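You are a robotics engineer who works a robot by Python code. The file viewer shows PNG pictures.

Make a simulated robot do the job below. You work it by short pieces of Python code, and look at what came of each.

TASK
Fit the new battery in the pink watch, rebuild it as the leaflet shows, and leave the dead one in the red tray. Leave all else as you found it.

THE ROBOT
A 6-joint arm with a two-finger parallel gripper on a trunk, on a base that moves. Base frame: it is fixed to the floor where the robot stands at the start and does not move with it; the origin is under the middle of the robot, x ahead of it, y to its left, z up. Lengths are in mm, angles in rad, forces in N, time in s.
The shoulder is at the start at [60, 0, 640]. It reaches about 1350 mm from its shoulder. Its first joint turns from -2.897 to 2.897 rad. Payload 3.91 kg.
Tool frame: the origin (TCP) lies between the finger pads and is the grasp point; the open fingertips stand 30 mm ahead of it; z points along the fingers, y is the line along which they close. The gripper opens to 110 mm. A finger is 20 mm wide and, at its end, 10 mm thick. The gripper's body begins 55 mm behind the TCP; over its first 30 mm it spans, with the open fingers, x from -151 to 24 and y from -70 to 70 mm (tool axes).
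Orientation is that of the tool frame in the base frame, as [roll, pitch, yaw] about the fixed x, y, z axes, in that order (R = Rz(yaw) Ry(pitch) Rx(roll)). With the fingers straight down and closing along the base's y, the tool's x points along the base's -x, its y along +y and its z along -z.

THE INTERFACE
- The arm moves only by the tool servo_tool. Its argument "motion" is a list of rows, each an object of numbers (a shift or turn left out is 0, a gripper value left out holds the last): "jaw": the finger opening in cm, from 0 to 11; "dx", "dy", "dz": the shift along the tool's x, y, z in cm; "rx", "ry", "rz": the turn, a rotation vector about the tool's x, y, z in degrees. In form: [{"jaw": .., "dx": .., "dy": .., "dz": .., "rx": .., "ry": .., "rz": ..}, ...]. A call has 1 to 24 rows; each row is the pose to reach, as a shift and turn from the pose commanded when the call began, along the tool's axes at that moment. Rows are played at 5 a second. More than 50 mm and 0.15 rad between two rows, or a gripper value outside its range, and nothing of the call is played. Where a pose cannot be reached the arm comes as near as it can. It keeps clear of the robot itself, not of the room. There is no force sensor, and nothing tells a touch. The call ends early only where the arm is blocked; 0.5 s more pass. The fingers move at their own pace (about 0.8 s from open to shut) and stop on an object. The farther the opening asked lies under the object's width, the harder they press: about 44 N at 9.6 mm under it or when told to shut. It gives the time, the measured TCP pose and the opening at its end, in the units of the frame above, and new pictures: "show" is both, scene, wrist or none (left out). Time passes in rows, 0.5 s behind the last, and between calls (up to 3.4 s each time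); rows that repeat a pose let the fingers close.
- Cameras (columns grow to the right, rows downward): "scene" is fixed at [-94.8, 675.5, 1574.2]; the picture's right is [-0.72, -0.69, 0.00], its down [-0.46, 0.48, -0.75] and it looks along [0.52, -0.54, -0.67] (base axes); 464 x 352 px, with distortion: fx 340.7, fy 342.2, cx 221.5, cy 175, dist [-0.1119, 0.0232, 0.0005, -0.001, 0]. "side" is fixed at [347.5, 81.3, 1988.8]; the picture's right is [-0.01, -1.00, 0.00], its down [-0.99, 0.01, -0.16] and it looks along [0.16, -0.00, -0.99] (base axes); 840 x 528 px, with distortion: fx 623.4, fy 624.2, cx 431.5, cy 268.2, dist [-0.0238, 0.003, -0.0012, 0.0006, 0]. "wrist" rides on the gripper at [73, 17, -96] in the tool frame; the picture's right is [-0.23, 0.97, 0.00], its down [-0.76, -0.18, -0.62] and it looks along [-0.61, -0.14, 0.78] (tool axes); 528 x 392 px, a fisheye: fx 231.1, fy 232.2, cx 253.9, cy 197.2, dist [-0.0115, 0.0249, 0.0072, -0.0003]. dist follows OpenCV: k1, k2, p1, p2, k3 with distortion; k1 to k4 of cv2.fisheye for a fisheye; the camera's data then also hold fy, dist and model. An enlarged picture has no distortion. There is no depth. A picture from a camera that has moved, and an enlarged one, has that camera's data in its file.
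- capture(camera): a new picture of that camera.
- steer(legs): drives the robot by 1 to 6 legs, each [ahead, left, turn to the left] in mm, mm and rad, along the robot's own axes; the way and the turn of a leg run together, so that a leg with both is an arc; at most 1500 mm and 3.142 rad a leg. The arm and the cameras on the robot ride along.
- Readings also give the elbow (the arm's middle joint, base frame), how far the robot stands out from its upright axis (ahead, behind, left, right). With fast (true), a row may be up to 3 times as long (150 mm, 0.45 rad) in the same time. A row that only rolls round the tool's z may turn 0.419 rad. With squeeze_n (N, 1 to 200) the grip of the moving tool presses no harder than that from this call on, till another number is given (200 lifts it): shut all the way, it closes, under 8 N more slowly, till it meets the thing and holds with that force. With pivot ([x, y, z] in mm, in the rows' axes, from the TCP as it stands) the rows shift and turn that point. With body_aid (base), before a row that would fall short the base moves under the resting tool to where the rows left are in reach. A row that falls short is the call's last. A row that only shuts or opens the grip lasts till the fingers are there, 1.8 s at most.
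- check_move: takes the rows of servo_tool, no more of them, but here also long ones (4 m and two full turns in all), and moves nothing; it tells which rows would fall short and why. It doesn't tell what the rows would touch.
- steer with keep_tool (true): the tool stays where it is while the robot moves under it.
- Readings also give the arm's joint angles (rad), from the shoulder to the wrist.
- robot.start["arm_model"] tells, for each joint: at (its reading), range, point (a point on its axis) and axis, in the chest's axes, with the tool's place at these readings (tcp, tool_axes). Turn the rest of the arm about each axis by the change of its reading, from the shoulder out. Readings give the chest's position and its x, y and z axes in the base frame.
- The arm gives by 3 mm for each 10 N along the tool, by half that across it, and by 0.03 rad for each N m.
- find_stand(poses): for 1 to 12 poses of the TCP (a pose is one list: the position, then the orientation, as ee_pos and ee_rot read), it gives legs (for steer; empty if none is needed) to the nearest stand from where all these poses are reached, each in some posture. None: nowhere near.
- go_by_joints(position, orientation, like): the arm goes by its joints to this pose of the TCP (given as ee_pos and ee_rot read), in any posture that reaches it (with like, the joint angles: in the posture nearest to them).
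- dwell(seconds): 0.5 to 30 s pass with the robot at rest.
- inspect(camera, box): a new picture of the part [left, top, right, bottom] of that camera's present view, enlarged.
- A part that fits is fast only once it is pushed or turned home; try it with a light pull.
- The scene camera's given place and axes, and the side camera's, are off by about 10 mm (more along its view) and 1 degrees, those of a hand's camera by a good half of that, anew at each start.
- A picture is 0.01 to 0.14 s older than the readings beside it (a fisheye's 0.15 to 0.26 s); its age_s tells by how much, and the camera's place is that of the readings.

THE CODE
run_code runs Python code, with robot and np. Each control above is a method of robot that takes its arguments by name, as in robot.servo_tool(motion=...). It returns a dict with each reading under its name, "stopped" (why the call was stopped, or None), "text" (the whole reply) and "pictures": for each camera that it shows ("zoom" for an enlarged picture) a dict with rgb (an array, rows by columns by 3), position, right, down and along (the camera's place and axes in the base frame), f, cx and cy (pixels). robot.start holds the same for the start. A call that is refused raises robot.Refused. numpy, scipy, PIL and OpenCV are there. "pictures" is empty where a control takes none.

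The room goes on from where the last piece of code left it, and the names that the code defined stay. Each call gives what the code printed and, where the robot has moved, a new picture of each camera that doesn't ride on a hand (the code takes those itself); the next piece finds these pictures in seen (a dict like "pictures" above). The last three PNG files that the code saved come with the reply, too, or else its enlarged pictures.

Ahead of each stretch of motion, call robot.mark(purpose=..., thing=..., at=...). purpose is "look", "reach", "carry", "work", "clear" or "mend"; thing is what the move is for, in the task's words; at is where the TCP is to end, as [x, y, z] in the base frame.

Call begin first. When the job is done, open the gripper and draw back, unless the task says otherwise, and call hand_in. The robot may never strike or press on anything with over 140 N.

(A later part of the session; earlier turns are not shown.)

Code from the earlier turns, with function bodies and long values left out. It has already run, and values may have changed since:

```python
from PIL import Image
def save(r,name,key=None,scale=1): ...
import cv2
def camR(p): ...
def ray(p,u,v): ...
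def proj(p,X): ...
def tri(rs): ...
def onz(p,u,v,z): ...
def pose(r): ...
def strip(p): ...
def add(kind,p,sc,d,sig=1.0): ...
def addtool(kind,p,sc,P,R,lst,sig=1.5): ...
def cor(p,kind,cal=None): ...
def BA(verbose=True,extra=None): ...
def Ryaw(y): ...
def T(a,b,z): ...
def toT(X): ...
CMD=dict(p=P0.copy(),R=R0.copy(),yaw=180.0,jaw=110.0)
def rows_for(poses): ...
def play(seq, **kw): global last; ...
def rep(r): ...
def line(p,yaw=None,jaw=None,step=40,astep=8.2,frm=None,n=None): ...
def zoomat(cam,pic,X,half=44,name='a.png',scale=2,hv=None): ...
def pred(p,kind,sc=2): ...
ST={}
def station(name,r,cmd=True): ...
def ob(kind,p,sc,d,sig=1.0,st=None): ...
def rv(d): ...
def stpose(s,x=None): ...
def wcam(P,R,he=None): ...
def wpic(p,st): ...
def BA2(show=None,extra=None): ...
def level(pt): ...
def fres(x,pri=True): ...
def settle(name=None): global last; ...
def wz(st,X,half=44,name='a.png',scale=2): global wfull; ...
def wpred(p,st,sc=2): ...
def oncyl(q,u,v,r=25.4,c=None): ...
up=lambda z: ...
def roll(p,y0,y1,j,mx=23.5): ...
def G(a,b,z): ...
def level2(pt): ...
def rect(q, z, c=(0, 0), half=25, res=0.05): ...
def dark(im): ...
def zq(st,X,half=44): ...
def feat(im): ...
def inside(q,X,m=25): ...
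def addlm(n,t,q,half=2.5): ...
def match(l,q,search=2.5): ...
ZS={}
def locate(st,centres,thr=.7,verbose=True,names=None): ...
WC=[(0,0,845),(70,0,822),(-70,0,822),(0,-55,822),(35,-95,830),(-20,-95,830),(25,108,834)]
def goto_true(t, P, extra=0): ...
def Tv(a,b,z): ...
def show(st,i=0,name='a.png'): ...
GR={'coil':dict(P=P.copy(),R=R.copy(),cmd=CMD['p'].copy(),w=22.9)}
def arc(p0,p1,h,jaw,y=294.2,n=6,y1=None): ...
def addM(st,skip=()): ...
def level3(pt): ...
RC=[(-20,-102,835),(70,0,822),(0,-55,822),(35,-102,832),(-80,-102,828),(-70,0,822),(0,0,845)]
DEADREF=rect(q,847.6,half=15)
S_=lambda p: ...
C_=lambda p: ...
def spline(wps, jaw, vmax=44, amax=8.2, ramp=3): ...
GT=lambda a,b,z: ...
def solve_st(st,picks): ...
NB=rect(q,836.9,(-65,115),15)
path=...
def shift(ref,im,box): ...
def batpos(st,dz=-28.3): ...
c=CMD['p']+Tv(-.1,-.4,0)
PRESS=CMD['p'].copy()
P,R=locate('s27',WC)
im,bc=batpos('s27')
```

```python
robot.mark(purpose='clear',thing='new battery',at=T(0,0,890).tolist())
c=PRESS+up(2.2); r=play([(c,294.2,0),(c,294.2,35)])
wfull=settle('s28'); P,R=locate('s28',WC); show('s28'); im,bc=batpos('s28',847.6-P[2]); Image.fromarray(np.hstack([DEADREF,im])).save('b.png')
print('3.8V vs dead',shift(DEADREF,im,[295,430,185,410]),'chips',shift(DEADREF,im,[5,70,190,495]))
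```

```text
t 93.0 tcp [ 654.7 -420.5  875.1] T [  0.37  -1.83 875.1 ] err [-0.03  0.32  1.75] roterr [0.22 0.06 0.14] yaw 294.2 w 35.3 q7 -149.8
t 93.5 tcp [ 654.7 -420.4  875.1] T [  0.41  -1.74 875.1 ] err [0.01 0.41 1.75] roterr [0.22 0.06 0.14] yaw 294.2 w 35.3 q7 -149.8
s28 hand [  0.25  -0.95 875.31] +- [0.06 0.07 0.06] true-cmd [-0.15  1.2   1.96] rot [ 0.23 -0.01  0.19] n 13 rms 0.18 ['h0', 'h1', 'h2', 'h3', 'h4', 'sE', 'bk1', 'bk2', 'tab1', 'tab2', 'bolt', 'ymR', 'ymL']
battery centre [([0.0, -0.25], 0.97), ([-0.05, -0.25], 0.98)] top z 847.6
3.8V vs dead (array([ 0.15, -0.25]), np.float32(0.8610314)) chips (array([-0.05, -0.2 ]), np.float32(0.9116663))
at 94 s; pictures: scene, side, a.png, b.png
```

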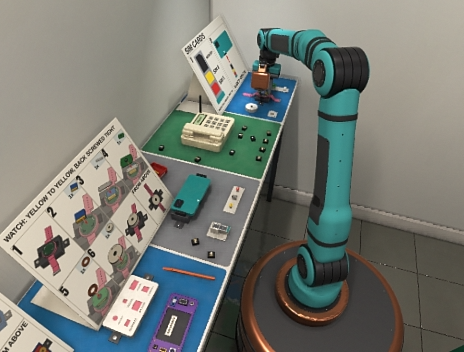

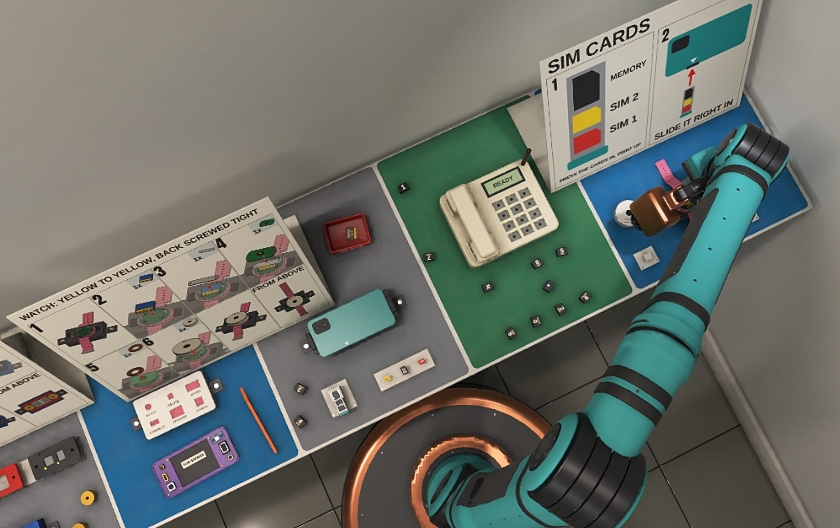

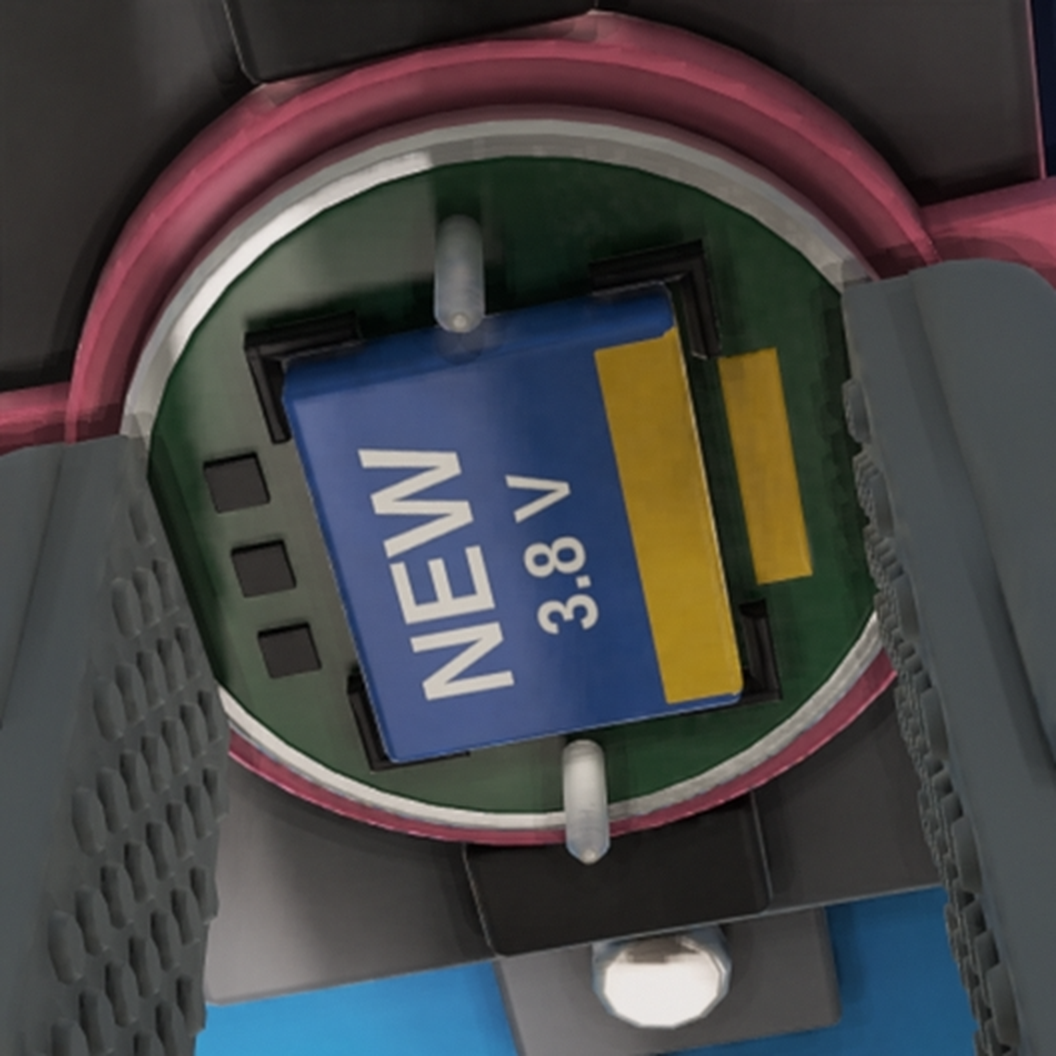

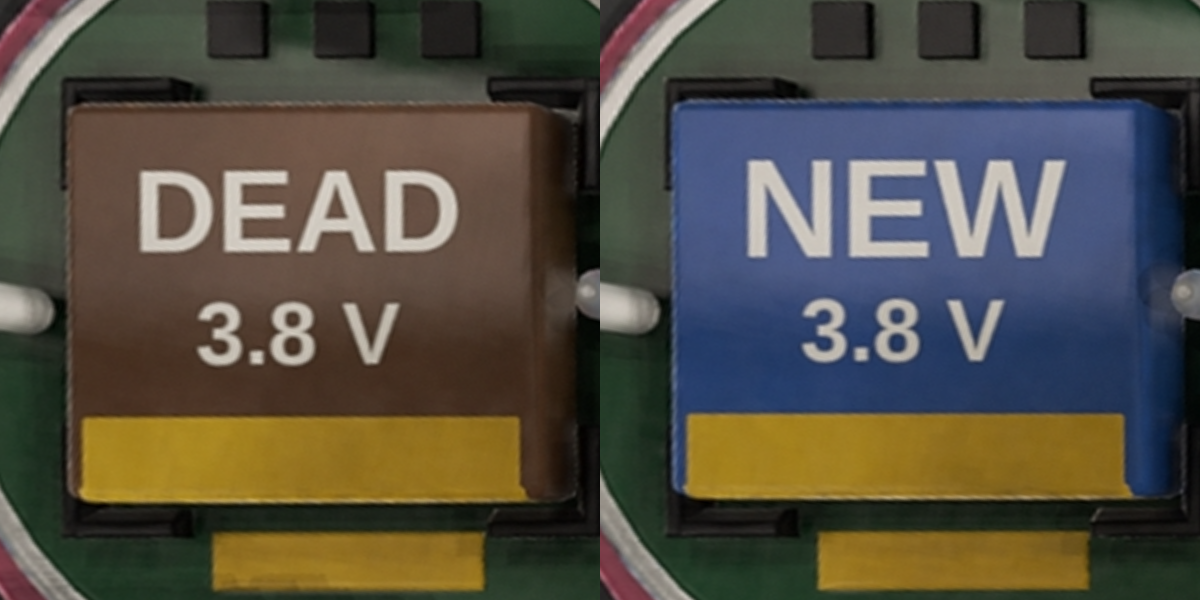

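```python
def subshift(ref,im,box,res=.05):
    a_=feat(ref)[box[0]:box[1],box[2]:box[3]].copy(); c=cv2.matchTemplate(feat(im),a_,cv2.TM_CCOEFF_NORMED)
    m=np.full(c.shape,-1,'f4'); i0,j0=box[0],box[2]; sl=(slice(max(1,i0-25),min(c.shape[0]-1,i0+25)),slice(max(1,j0-25),min(c.shape[1]-1,j0+25))); m[sl]=c[sl]
    i,j=np.unravel_index(m.argmax(),c.shape); f=lambda a,b,c_: .5*(a-c_)/(a-2*b+c_)
    return np.round([-(i+f(c[i-1,j],c[i,j],c[i+1,j])-i0)*res,-(j+f(c[i,j-1],c[i,j],c[i,j+1])-j0)*res],2).tolist(),round(float(c[i,j]),2)
RR=lambda st,z: rect(wpic(ZS[st][0],st),z)
for st in('s19','s20','s26','s27','s28'):
    print(st,'text',subshift(RR('s18',847.6),RR(st,847.6),[495,575,385,610]),'guide',subshift(RR('s18',844.3),RR(st,844.3),[610,760,700,800]),'rim',subshift(RR('s18',843.5),RR(st,843.5),[300,700,850,970]))
for st in('s10','s11','s14','s15'):
    print(st,'board R',subshift(RR('s9',849.86),RR(st,849.86),[225,300,760,880]),'board L',subshift(RR('s9',849.86),RR(st,849.86),[690,745,100,200]),'dot',subshift(RR('s9',852.6),RR(st,852.6),[440,560,440,560]),'coil',subshift(RR('s9',852.25),RR(st,852.25),[350,650,620,720]))
```

```text
s19 text ([0.06, -0.06], 0.99) guide ([0.06, -0.05], 0.92) rim ([0.04, -0.04], 0.97)
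s20 text ([-0.39, 0.09], 0.99) guide ([-0.03, 0.0], 0.74) rim ([-0.02, 0.01], 0.95)
s26 text ([-0.13, -0.24], 0.91) guide ([-0.07, -0.12], 0.53) rim ([-0.04, 0.02], 0.93)
s27 text ([0.05, -0.14], 0.91) guide ([-0.03, -0.08], 0.58) rim ([-0.04, 0.04], 0.94)
s28 text ([0.17, -0.23], 0.89) guide ([0.04, -0.13], 0.62) rim ([-0.02, -0.03], 0.96)
s10 board R ([0.05, 0.05], 0.74) board L ([-0.16, 0.1], 0.93) dot ([-0.07, 0.12], 0.97) coil ([-0.06, 0.09], 0.97)
s11 board R ([-0.66, -0.55], 0.72) board L ([-0.11, -0.41], 0.34) dot ([0.16, -0.2], 0.96) coil ([0.59, 0.37], 0.93)
s14 board R ([0.22, 0.03], 0.91) board L ([-0.0, 0.21], 0.91) dot ([0.26, 0.31], 0.95) coil ([0.41, -0.91], 0.17)
s15 board R ([-0.56, -0.69], 0.7) board L ([-0.01, -0.19], 0.88) dot ([0.27, -0.18], 0.94) coil ([1.28, -1.2], 0.15)
at 94 s; pictures: none, as the robot has not moved
```

```python
robot.mark(purpose='work',thing='new battery',at=T(0,-.5,876).tolist())
c=CMD['p']+Tv(-.05,.25,.35)
r=play([(c,294.2,24),(c,294.2,0)],squeeze_n=7)
wfull=settle('s29'); P,R=locate('s29',WC); print(subshift(RR('s18',847.6),RR('s29',847.6),[495,575,385,610])); z29=P[2]
```

```text
t 95.2 tcp [ 654.6 -420.2  875.7] T [  0.4   -1.52 875.7 ] err [0.05 0.38 2.  ] roterr [0.04 0.05 0.2 ] yaw 294.2 w 19.5 q7 -149.7
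t 95.7 tcp [ 654.6 -420.2  875.7] T [  0.4   -1.52 875.7 ] err [0.05 0.38 2.  ] roterr [0.04 0.05 0.2 ] yaw 294.2 w 19.5 q7 -149.7
s29 hand [  0.3   -0.73 875.91] +- [0.08 0.08 0.07] true-cmd [-0.05  1.17  2.21] rot [ 0.03 -0.01  0.2 ] n 11 rms 0.16 ['h0', 'h1', 'h2', 'h3', 'h4', 'sE', 'bk1', 'bk2', 'tab1', 'tab2', 'bolt']
([0.27, -0.05], 0.91)
at 96 s; pictures: scene, side, 337_zoom.png, 338_zoom.png, 339_zoom.png
```

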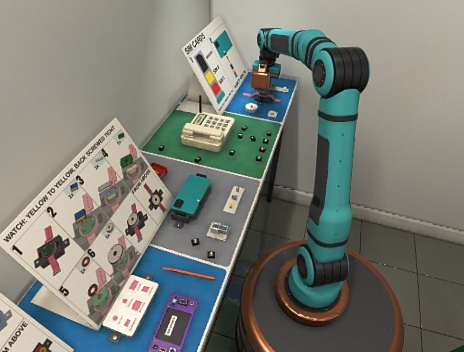

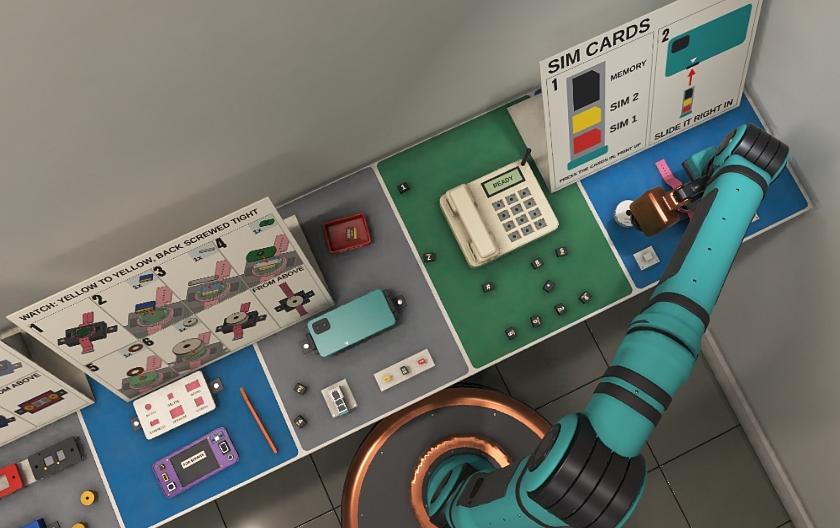

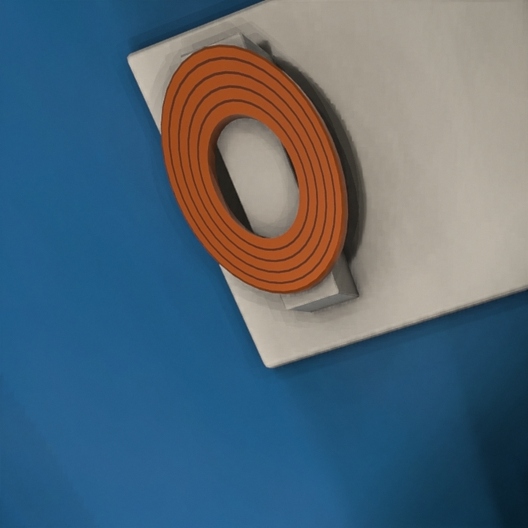

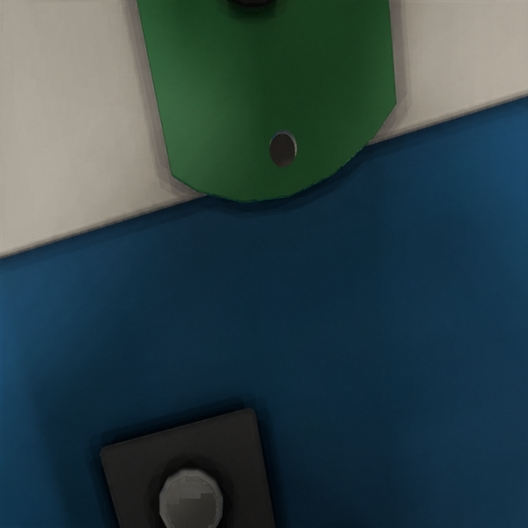

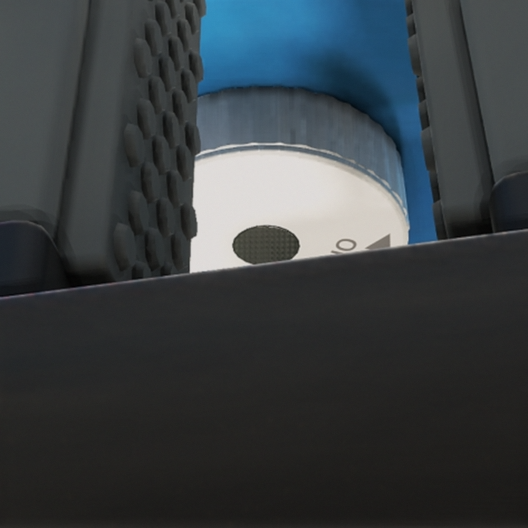

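```python
r=play([(c+up(.6),294.2,0),(c+up(1.3),294.2,0)],squeeze_n=20)
wfull=settle('s30'); P,R=locate('s30',WC); print('rise',P[2]-z29,subshift(RR('s18',847.6),RR('s30',847.6),[495,575,385,610])); show('s30')
```

```text
t 96.5 tcp [ 653.6 -421.   877.1] T [ -0.84  -1.84 877.1 ] err [-1.19  0.06  2.1 ] roterr [0.17 0.18 0.25] yaw 294.2 w 19.0 q7 -149.8
t 97.0 tcp [ 653.6 -421.1  877.2] T [ -0.88  -1.93 877.2 ] err [-1.23 -0.03  2.2 ] roterr [0.17 0.18 0.25] yaw 294.2 w 19.0 q7 -149.8
s30 hand [  0.46  -1.05 877.51] +- [0.08 0.08 0.07] true-cmd [0.11 0.85 2.51] rot [0.23 0.08 0.26] n 11 rms 0.13 ['h0', 'h1', 'h2', 'h3', 'h4', 'sE', 'bk1', 'bk2', 'tab1', 'tab2', 'bolt']
rise 1.599374462722949 ([0.53, 0.72], 0.87)
at 97 s; pictures: scene, side, a.png
```

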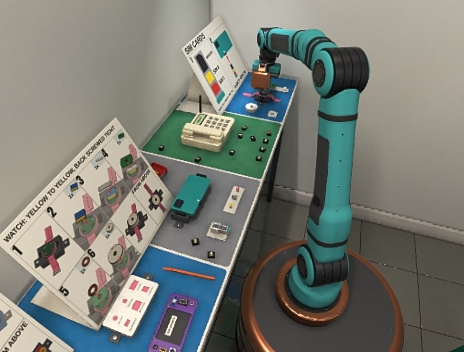

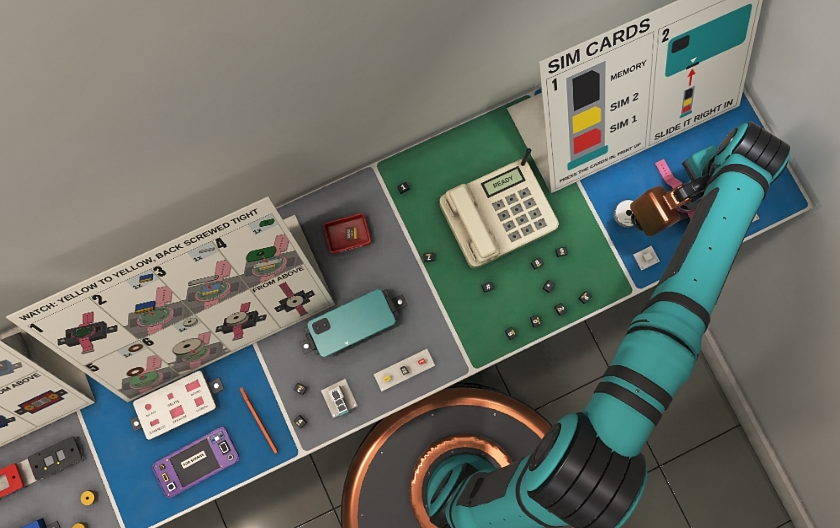

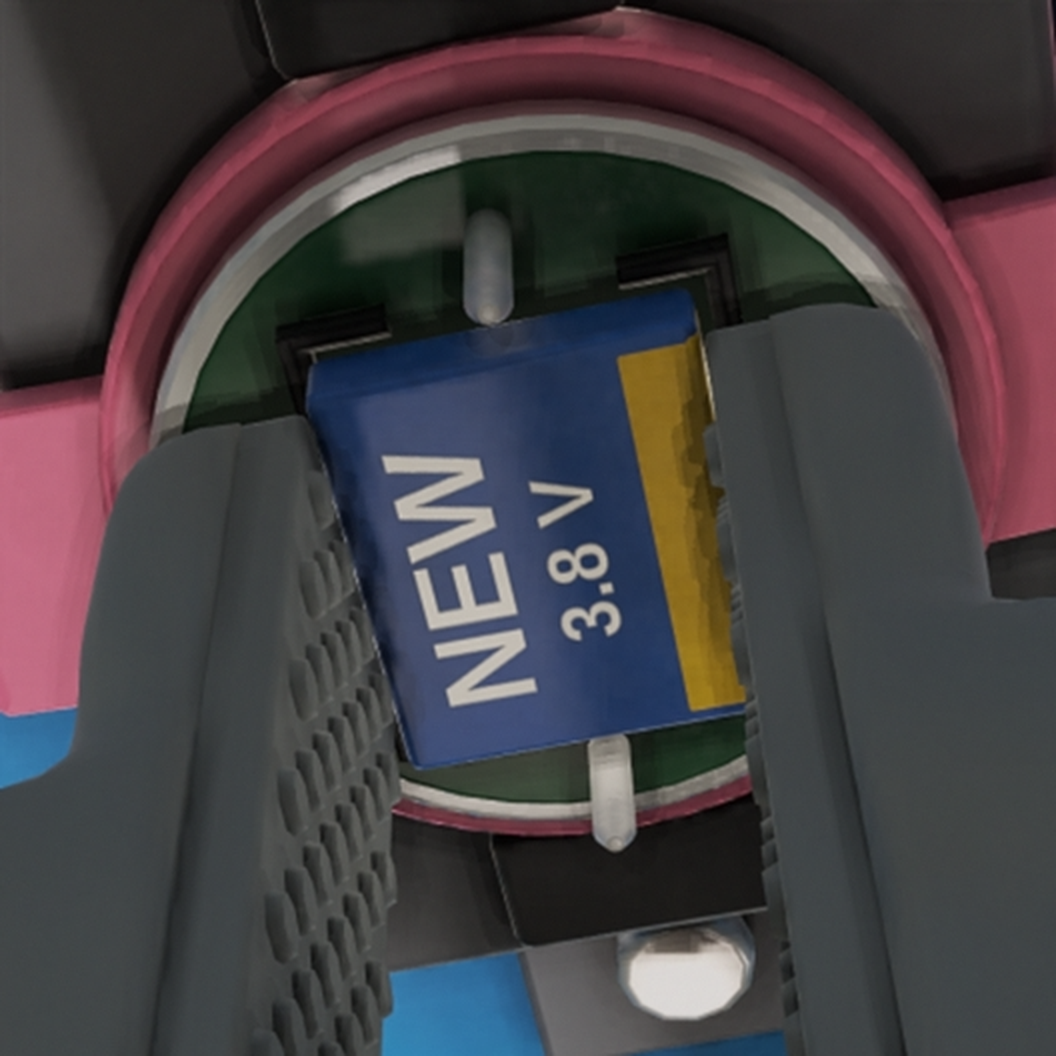

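```python
robot.mark(purpose='work',thing='new battery',at=T(0,-.7,875.9).tolist())
OFF=Tv(-.2,1.25,2.2)
seq=[(G(.05,-.7,z),294.2,0) for z in(880,882,879.5,877,875.5,873,870.4,870.4)]
r=play(seq,squeeze_n=30)
wfull=settle('s31'); P,R=locate('s31',WC); print(subshift(RR('s18',847.6),RR('s31',847.6),[495,575,385,610])); show('s31')
```

```text
t 98.6 tcp [ 653.7 -419.1  875.8] T [  0.03  -0.14 875.8 ] err [-0.22  1.81  7.6 ] roterr [-0.12 -0.15  0.43] yaw 294.2 w 19.0 q7 -149.7
t 99.1 tcp [ 653.7 -419.2  875.8] T [ -0.01  -0.24 875.8 ] err [-0.26  1.71  7.6 ] roterr [-0.12 -0.15  0.43] yaw 294.2 w 19.0 q7 -149.7
s31 hand [ -0.14  -0.56 875.5 ] +- [0.08 0.08 0.07] true-cmd [-0.39  1.39  7.3 ] rot [-0.19 -0.05  0.26] n 11 rms 0.12 ['h0', 'h1', 'h2', 'h3', 'h4', 'sE', 'bk1', 'bk2', 'tab1', 'tab2', 'bolt']
([-0.16, -0.29], 0.91)
at 99 s; pictures: scene, side, a.png
```

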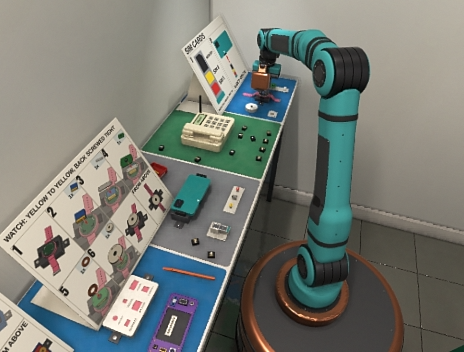

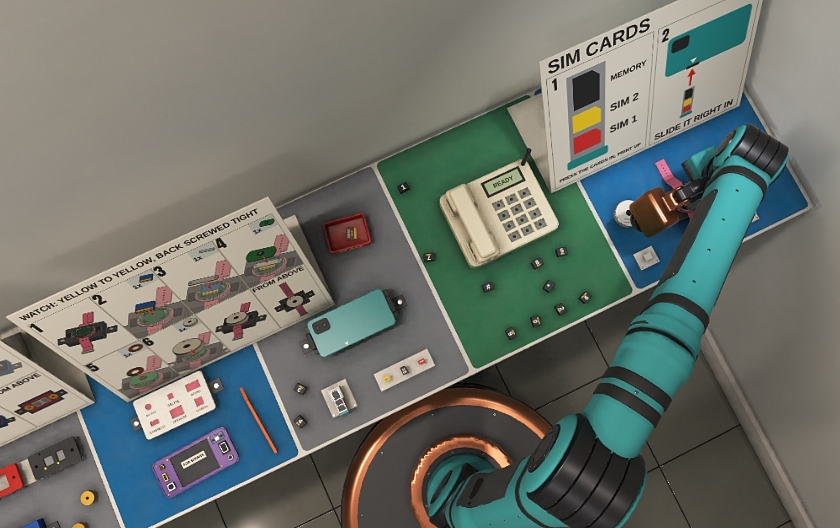

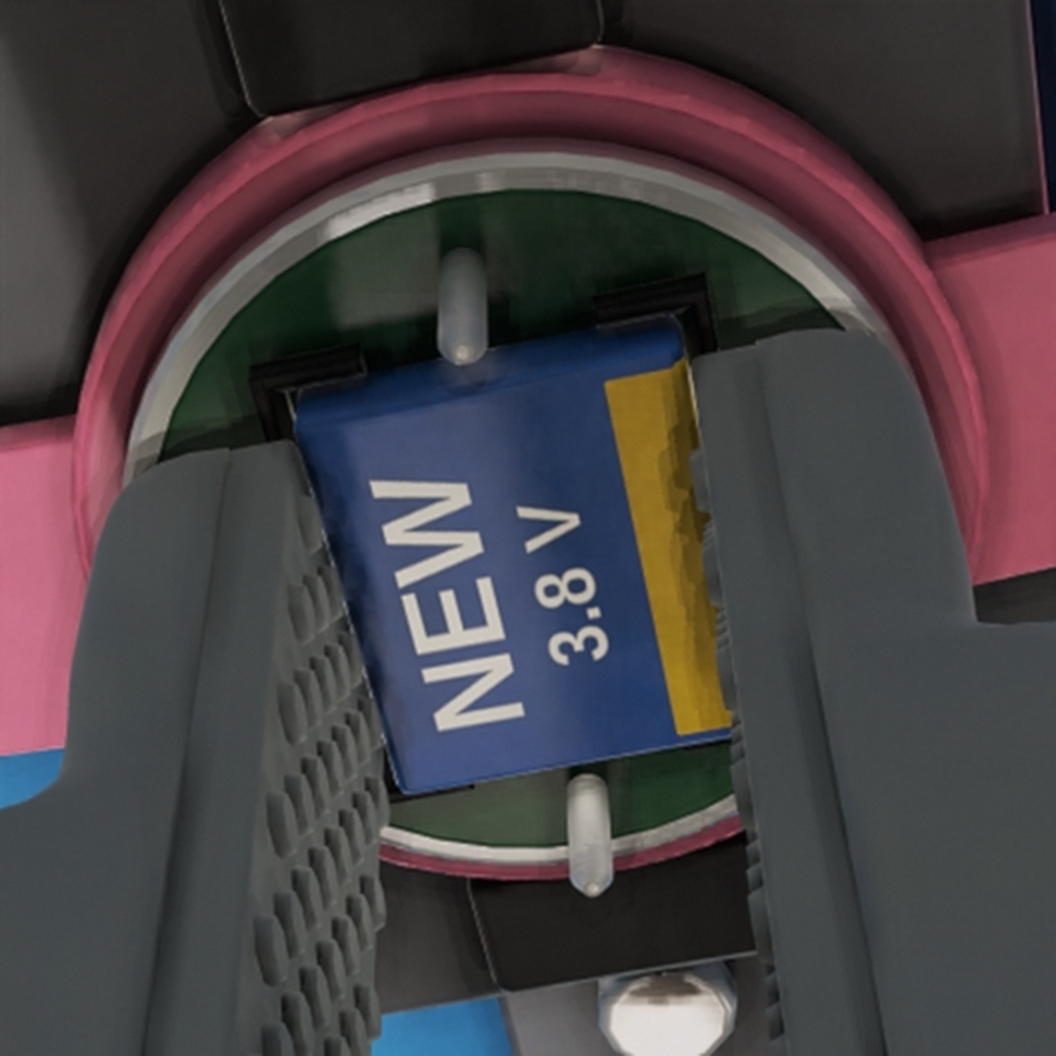

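```python
for k,z in enumerate((876.35,876.9)):
    r=play(([(G(.05,-.7,874),294.2,0)] if k==0 else [])+[(G(.05,-.7,z),294.2,0)])
    st='s32%d'%k; wfull=settle(st); P,R=locate(st,WC); print('aim',z,'hand z',P[2],subshift(RR('s18',847.6),RR(st,847.6),[495,575,385,610]))
    if P[2]>876.4: break
show(st)
```

```text
t 99.7 tcp [ 653.9 -419.3  875.9] T [  0.13  -0.41 875.9 ] err [-0.12  1.54  1.75] roterr [-0.04 -0.05  0.43] yaw 294.2 w 19.0 q7 -149.7
t 100.2 tcp [ 654.  -419.2  876.1] T [  0.26  -0.36 876.1 ] err [0.01 1.59 1.95] roterr [-0.04 -0.05  0.43] yaw 294.2 w 19.0 q7 -149.8
s320 hand [  0.08  -0.69 875.63] +- [0.08 0.08 0.07] true-cmd [-0.17  1.26  1.48] rot [-0.07  0.    0.27] n 11 rms 0.15 ['h0', 'h1', 'h2', 'h3', 'h4', 'sE', 'bk1', 'bk2', 'tab1', 'tab2', 'bolt']
aim 876.35 hand z 875.6261972545806 ([0.02, -0.21], 0.91)
t 100.5 tcp [ 654.  -419.2  876.2] T [  0.26  -0.36 876.2 ] err [0.01 1.59 1.5 ] roterr [-0.04 -0.05  0.43] yaw 294.2 w 19.0 q7 -149.8
t 101.0 tcp [ 654.  -419.2  876.2] T [  0.26  -0.36 876.2 ] err [0.01 1.59 1.5 ] roterr [-0.04 -0.05  0.43] yaw 294.2 w 19.0 q7 -149.8
s321 hand [  0.06  -0.7  875.88] +- [0.08 0.08 0.07] true-cmd [-0.19  1.25  1.18] rot [-0.07 -0.03  0.28] n 11 rms 0.15 ['h0', 'h1', 'h2', 'h3', 'h4', 'sE', 'bk1', 'bk2', 'tab1', 'tab2', 'bolt']
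aim 876.9 hand z 875.8774743602115 ([0.04, -0.07], 0.91)
at 101 s; pictures: scene, side, a.png
```

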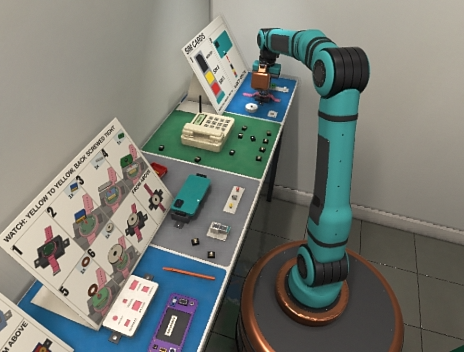

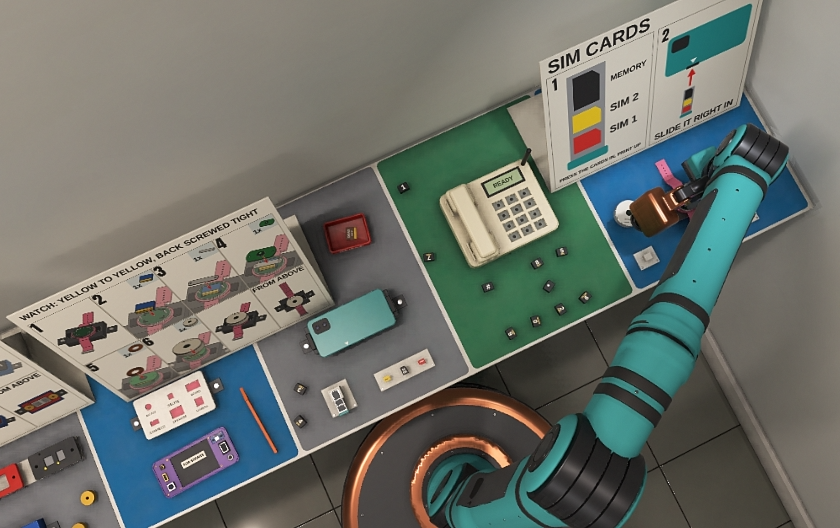

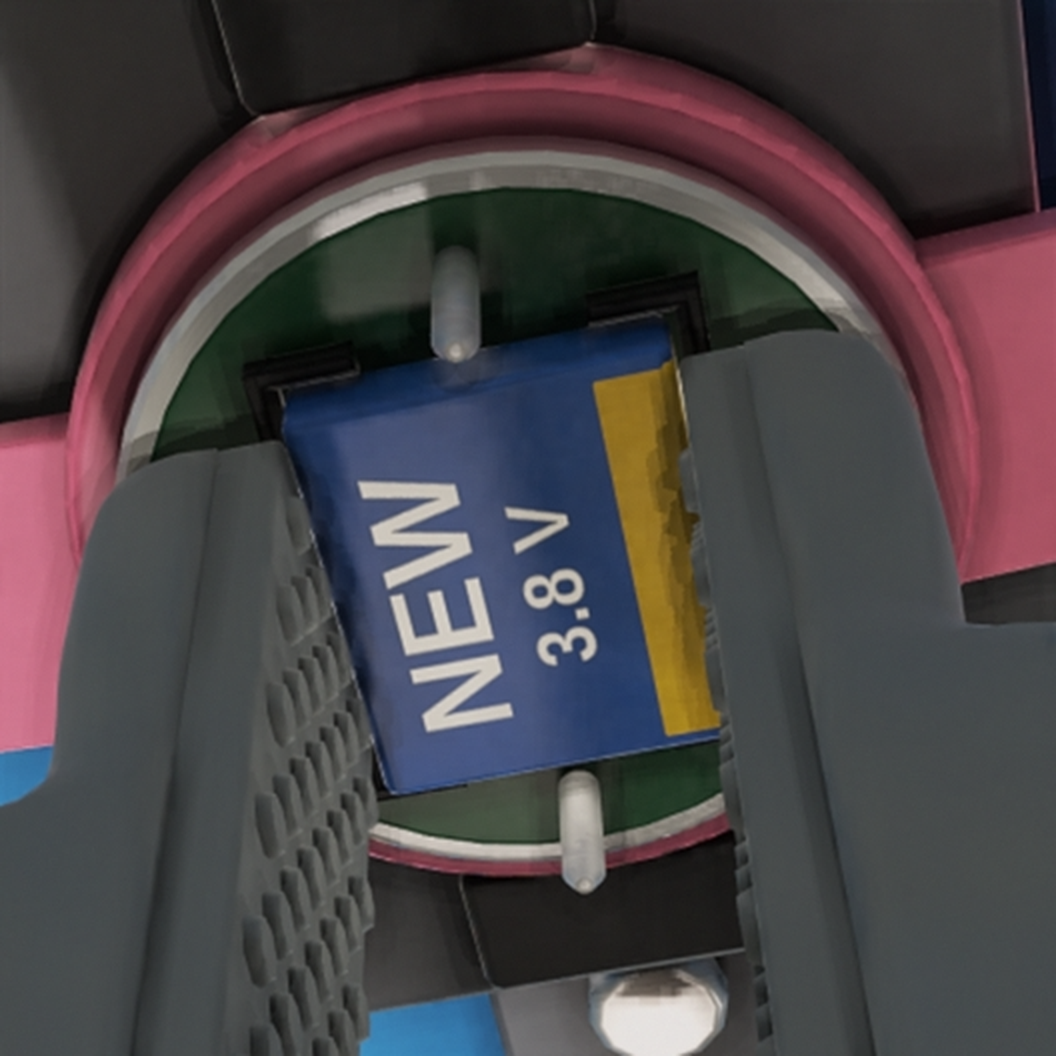

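```python
robot.mark(purpose='clear',thing='new battery',at=T(0,0,890).tolist())
c=G(.05,-.7,875.4); r=play([(c,294.2,0),(c,294.2,35)])
wfull=settle('s33'); P,R=locate('s33',WC); show('s33')
print('text',subshift(RR('s18',847.6),RR('s33',847.6),[495,575,385,610]),'rim',subshift(RR('s18',843.5),RR('s33',843.5),[300,700,850,970]))
Image.fromarray(rect(wpic(ZS['s33'][4],'s33'),834.7,(35,-102),20)).save('b.png')
```

```text
t 101.7 tcp [ 653.5 -418.7  875.7] T [  0.01   0.3  875.7 ] err [-0.24  2.25  2.5 ] roterr [-0.04 -0.05  0.43] yaw 294.2 w 34.8 q7 -149.7
t 102.2 tcp [ 653.5 -418.6  875.7] T [  0.05   0.39 875.7 ] err [-0.2   2.34  2.5 ] roterr [-0.04 -0.05  0.43] yaw 294.2 w 34.8 q7 -149.7
s33 hand [ -0.15   0.08 875.33] +- [0.06 0.07 0.06] true-cmd [-0.4   2.03  2.13] rot [-0.1  -0.01  0.26] n 13 rms 0.15 ['h0', 'h1', 'h2', 'h3', 'h4', 'sE', 'bk1', 'bk2', 'tab1', 'tab2', 'bolt', 'ymR', 'ymL']
text ([0.03, -0.24], 0.89) rim ([0.04, -0.02], 0.97)
at 102 s; pictures: scene, side, a.png, b.png
```

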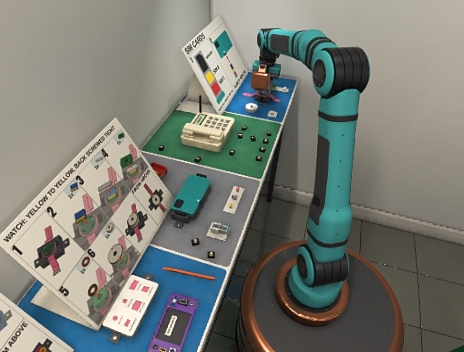

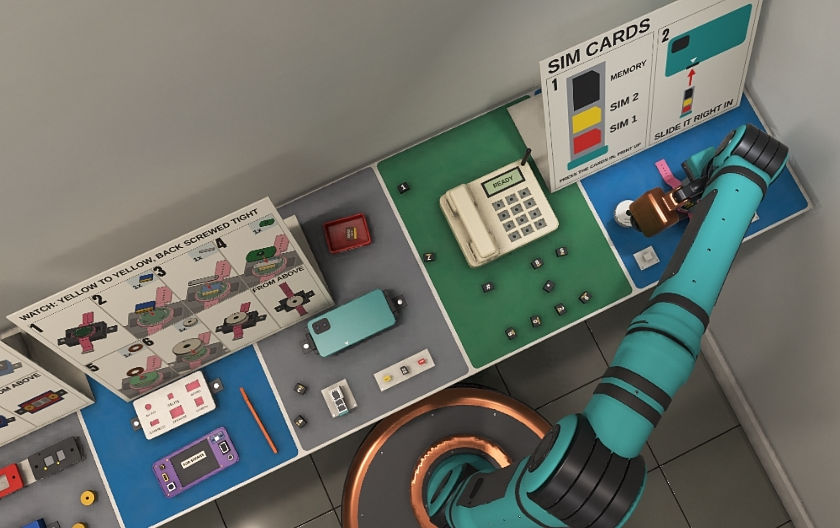

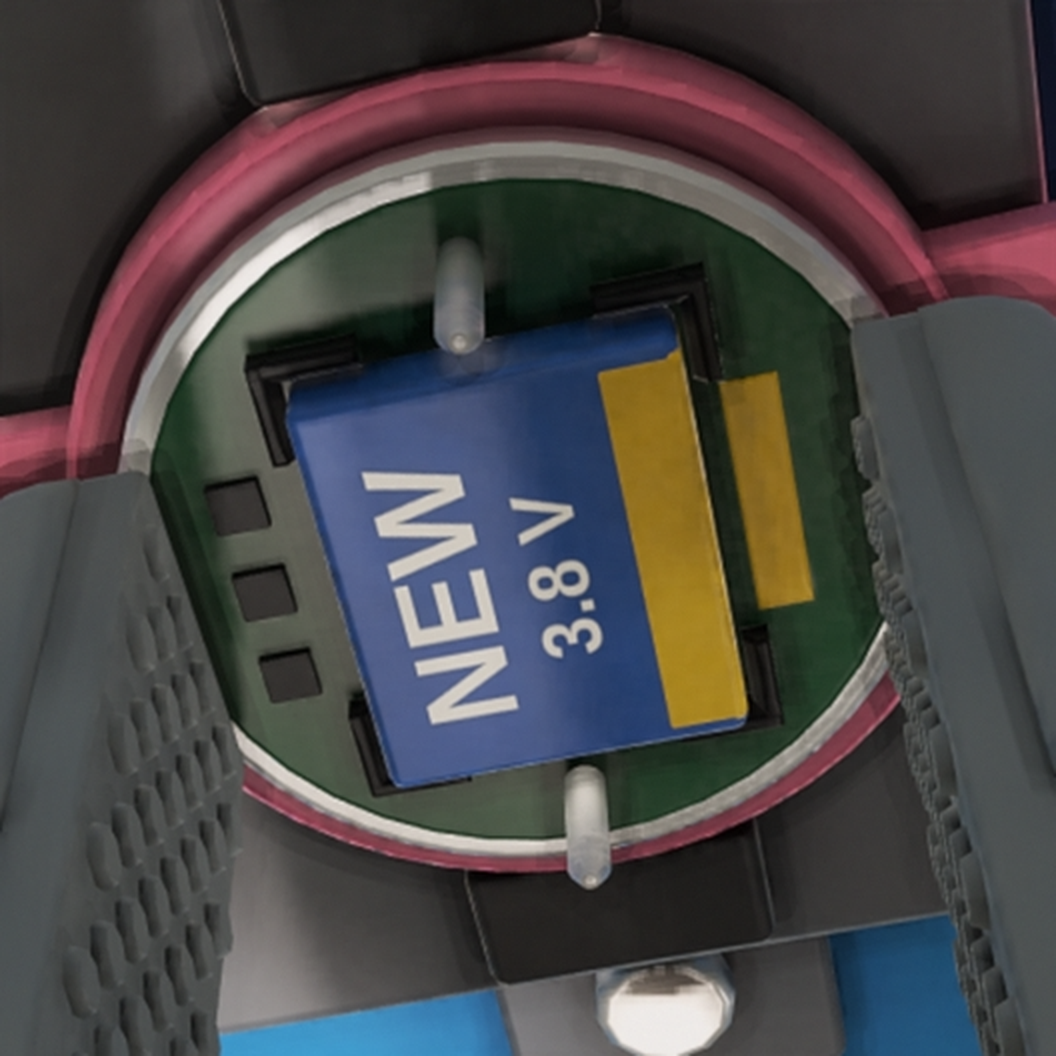

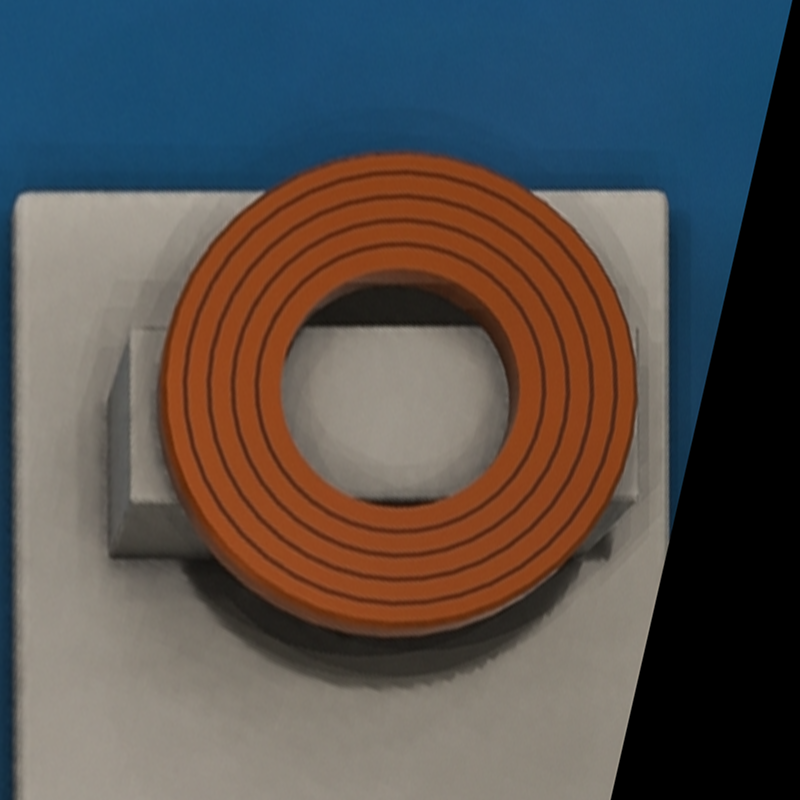

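```python
addlm('coil',(35.6,-102,834.7),wpic(ZS['s33'][4],'s33'),9)
q=wpic(ZS['s33'][5],'s33'); Image.fromarray(rect(q,834.65,(-20,-95),20)).save('c.png')
robot.mark(purpose='reach',thing='board and bracket',at=T(-19.7,-101,861.9).tolist())
OFF=Tv(-.4,1.3,2.4); c=CMD['p']
path=spline([(c,294.2),(c+up(11),294.2),(G(-3,-14,893),294.2),(G(-10,-52,893),294.2),(G(-18,-92,882),294.2),(G(-19.7,-101,872),294.2),(G(-19.7,-101,862),294.2)],35,vmax=28,ramp=3)
r=play(path); wfull=settle('s34'); P,R=locate('s34',RC); show('s34')
Image.fromarray(rect(wpic(ZS['s34'][0],'s34'),834.65,(-20,-102))).save('b.png')
```

```text
t 104.0 tcp [ 677.2 -520.1  861. ] T [ -19.94 -101.9   861.  ] err [-0.64  0.4   1.4 ] roterr [-0.04 -0.05  0.31] yaw 294.2 w 34.8 q7 -154.6
t 104.5 tcp [ 677.6 -520.   860.8] T [ -19.53 -101.97  860.8 ] err [-0.23  0.33  1.2 ] roterr [-0.14 -0.1   0.31] yaw 294.2 w 34.8 q7 -154.6
s34 hand [ -19.93 -101.05  861.57] +- [0.32 0.18 0.51] true-cmd [-0.63  1.25  1.97] rot [-0.17 -0.02  0.29] n 2 rms 0.04 ['sc2', 'sc1']
at 105 s; pictures: scene, side, c.png, a.png, b.png
```

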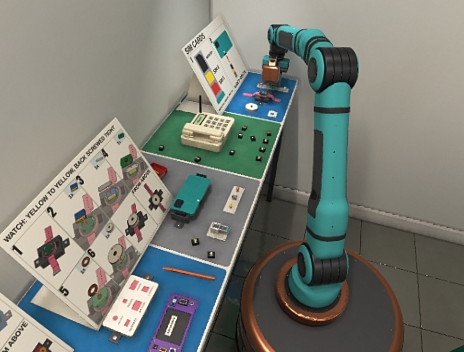

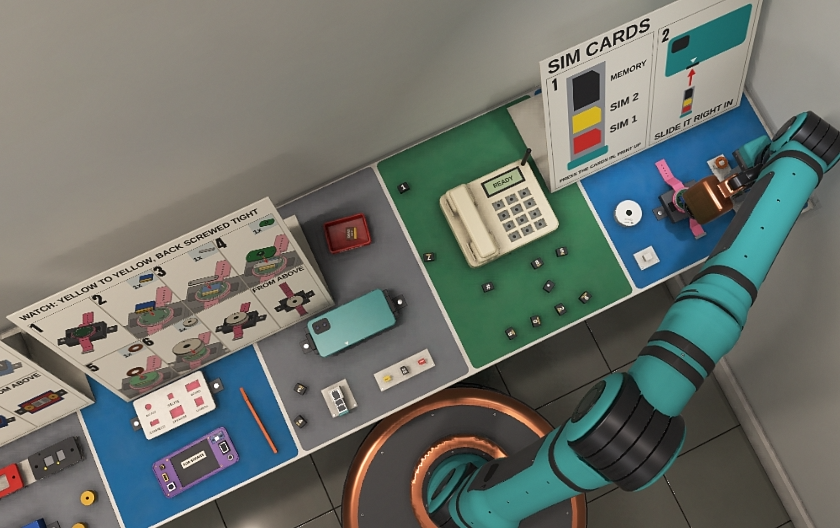

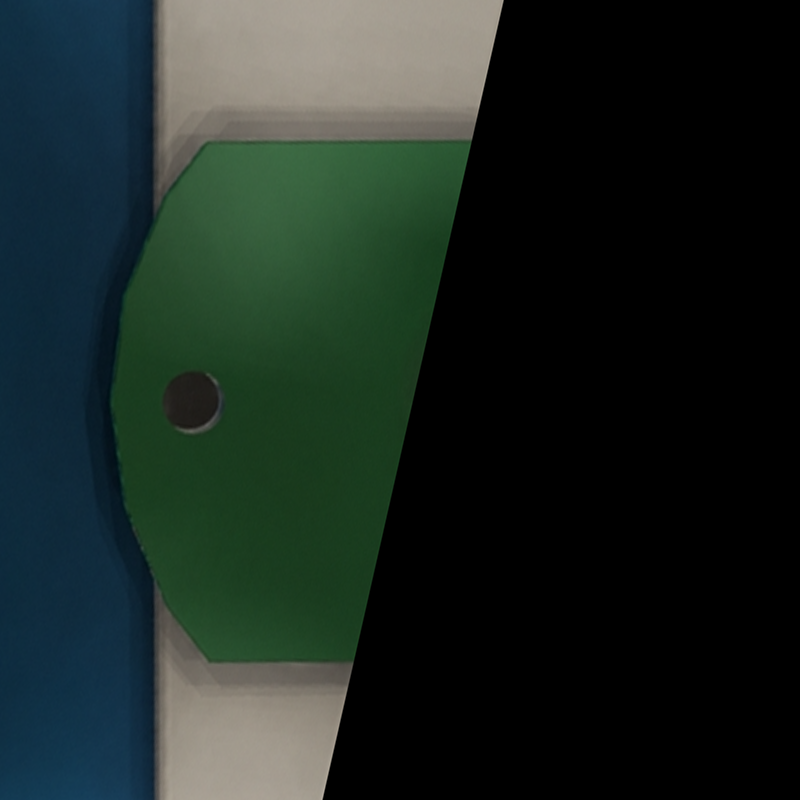

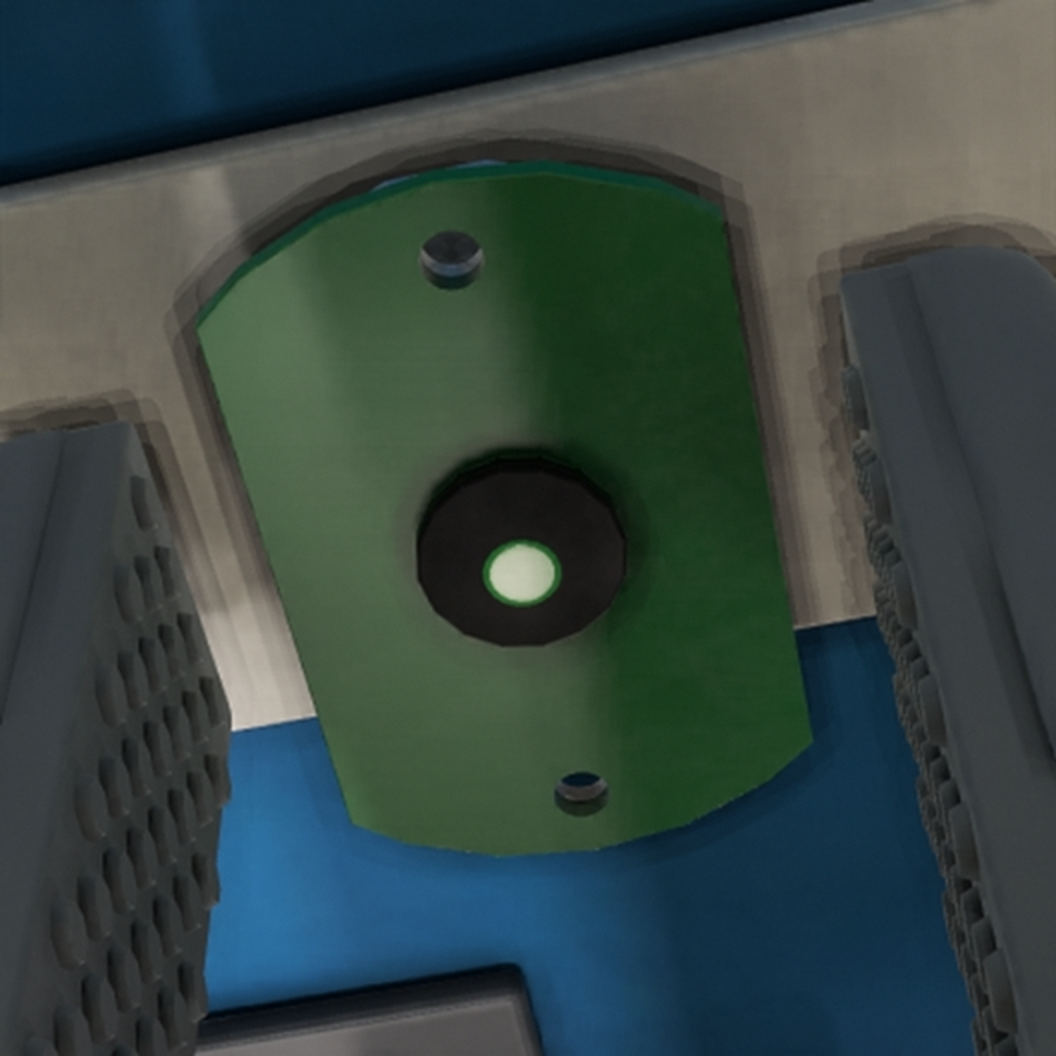

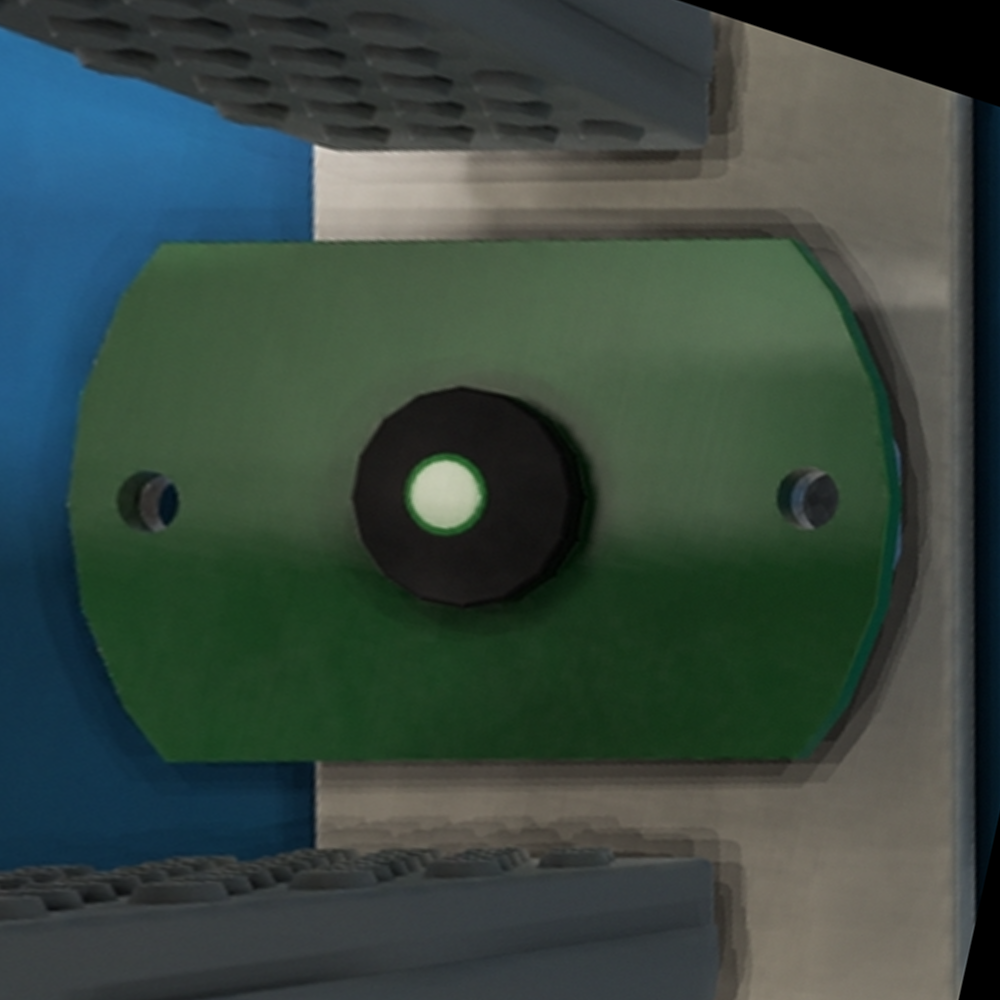

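```python
c=CMD['p']+Tv(.15,0,.1)
r=play([(c,294.2,30),(c,294.2,0)],squeeze_n=7)
assert 24.5<r['grip_width']<26.5
robot.mark(purpose='carry',thing='board and bracket',at=T(0,0,877).tolist())
OFF=Tv(-.3,1.5,2.2)
path=spline([(c,294.2),(c+up(9),294.2),(G(-18,-92,884),294.2),(G(-10,-52,895),294.2),(G(-1.5,-9,895),294.2),(G(.1,0,888),294.2),(G(.1,0,883.5),294.2)],0,vmax=28,ramp=4)
r=play(path,squeeze_n=28); wfull=settle('s35'); P,R=locate('s35',WC); show('s35')
Image.fromarray(rect(wpic(ZS['s35'][0],'s35'),P[2]-27.1)).save('b.png')
sv=save(robot.inspect(camera='scene',box=[250,78,290,108]),'c.png',scale=2)
```

```text
t 105.7 tcp [ 677.4 -519.7  861. ] T [ -19.59 -101.62  861.  ] err [-0.44  0.68  1.3 ] roterr [0.19 0.13 0.25] yaw 294.2 w 25.6 q7 -154.6
t 107.9 tcp [ 654.6 -418.4  883.4] T [  1.14   0.12 883.4 ] err [0.74 1.62 2.1 ] roterr [-0.17 -0.04  0.37] yaw 294.2 w 25.0 q7 -149.7
t 108.4 tcp [ 654.6 -418.5  883.5] T [  1.1    0.03 883.5 ] err [0.7  1.53 2.2 ] roterr [-0.17 -0.04  0.37] yaw 294.2 w 25.0 q7 -149.7
s35 hand [  0.5  -0.3 883.3] +- [0.08 0.08 0.07] true-cmd [0.1 1.2 2. ] rot [-0.2  -0.05  0.28] n 13 rms 0.18 ['h0', 'h1', 'h2', 'h3', 'h4', 'sE', 'bk1', 'bk2', 'tab1', 'tab2', 'bolt', 'ymR', 'coil']
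at 108 s; pictures: scene, side, a.png, b.png, c.png
```

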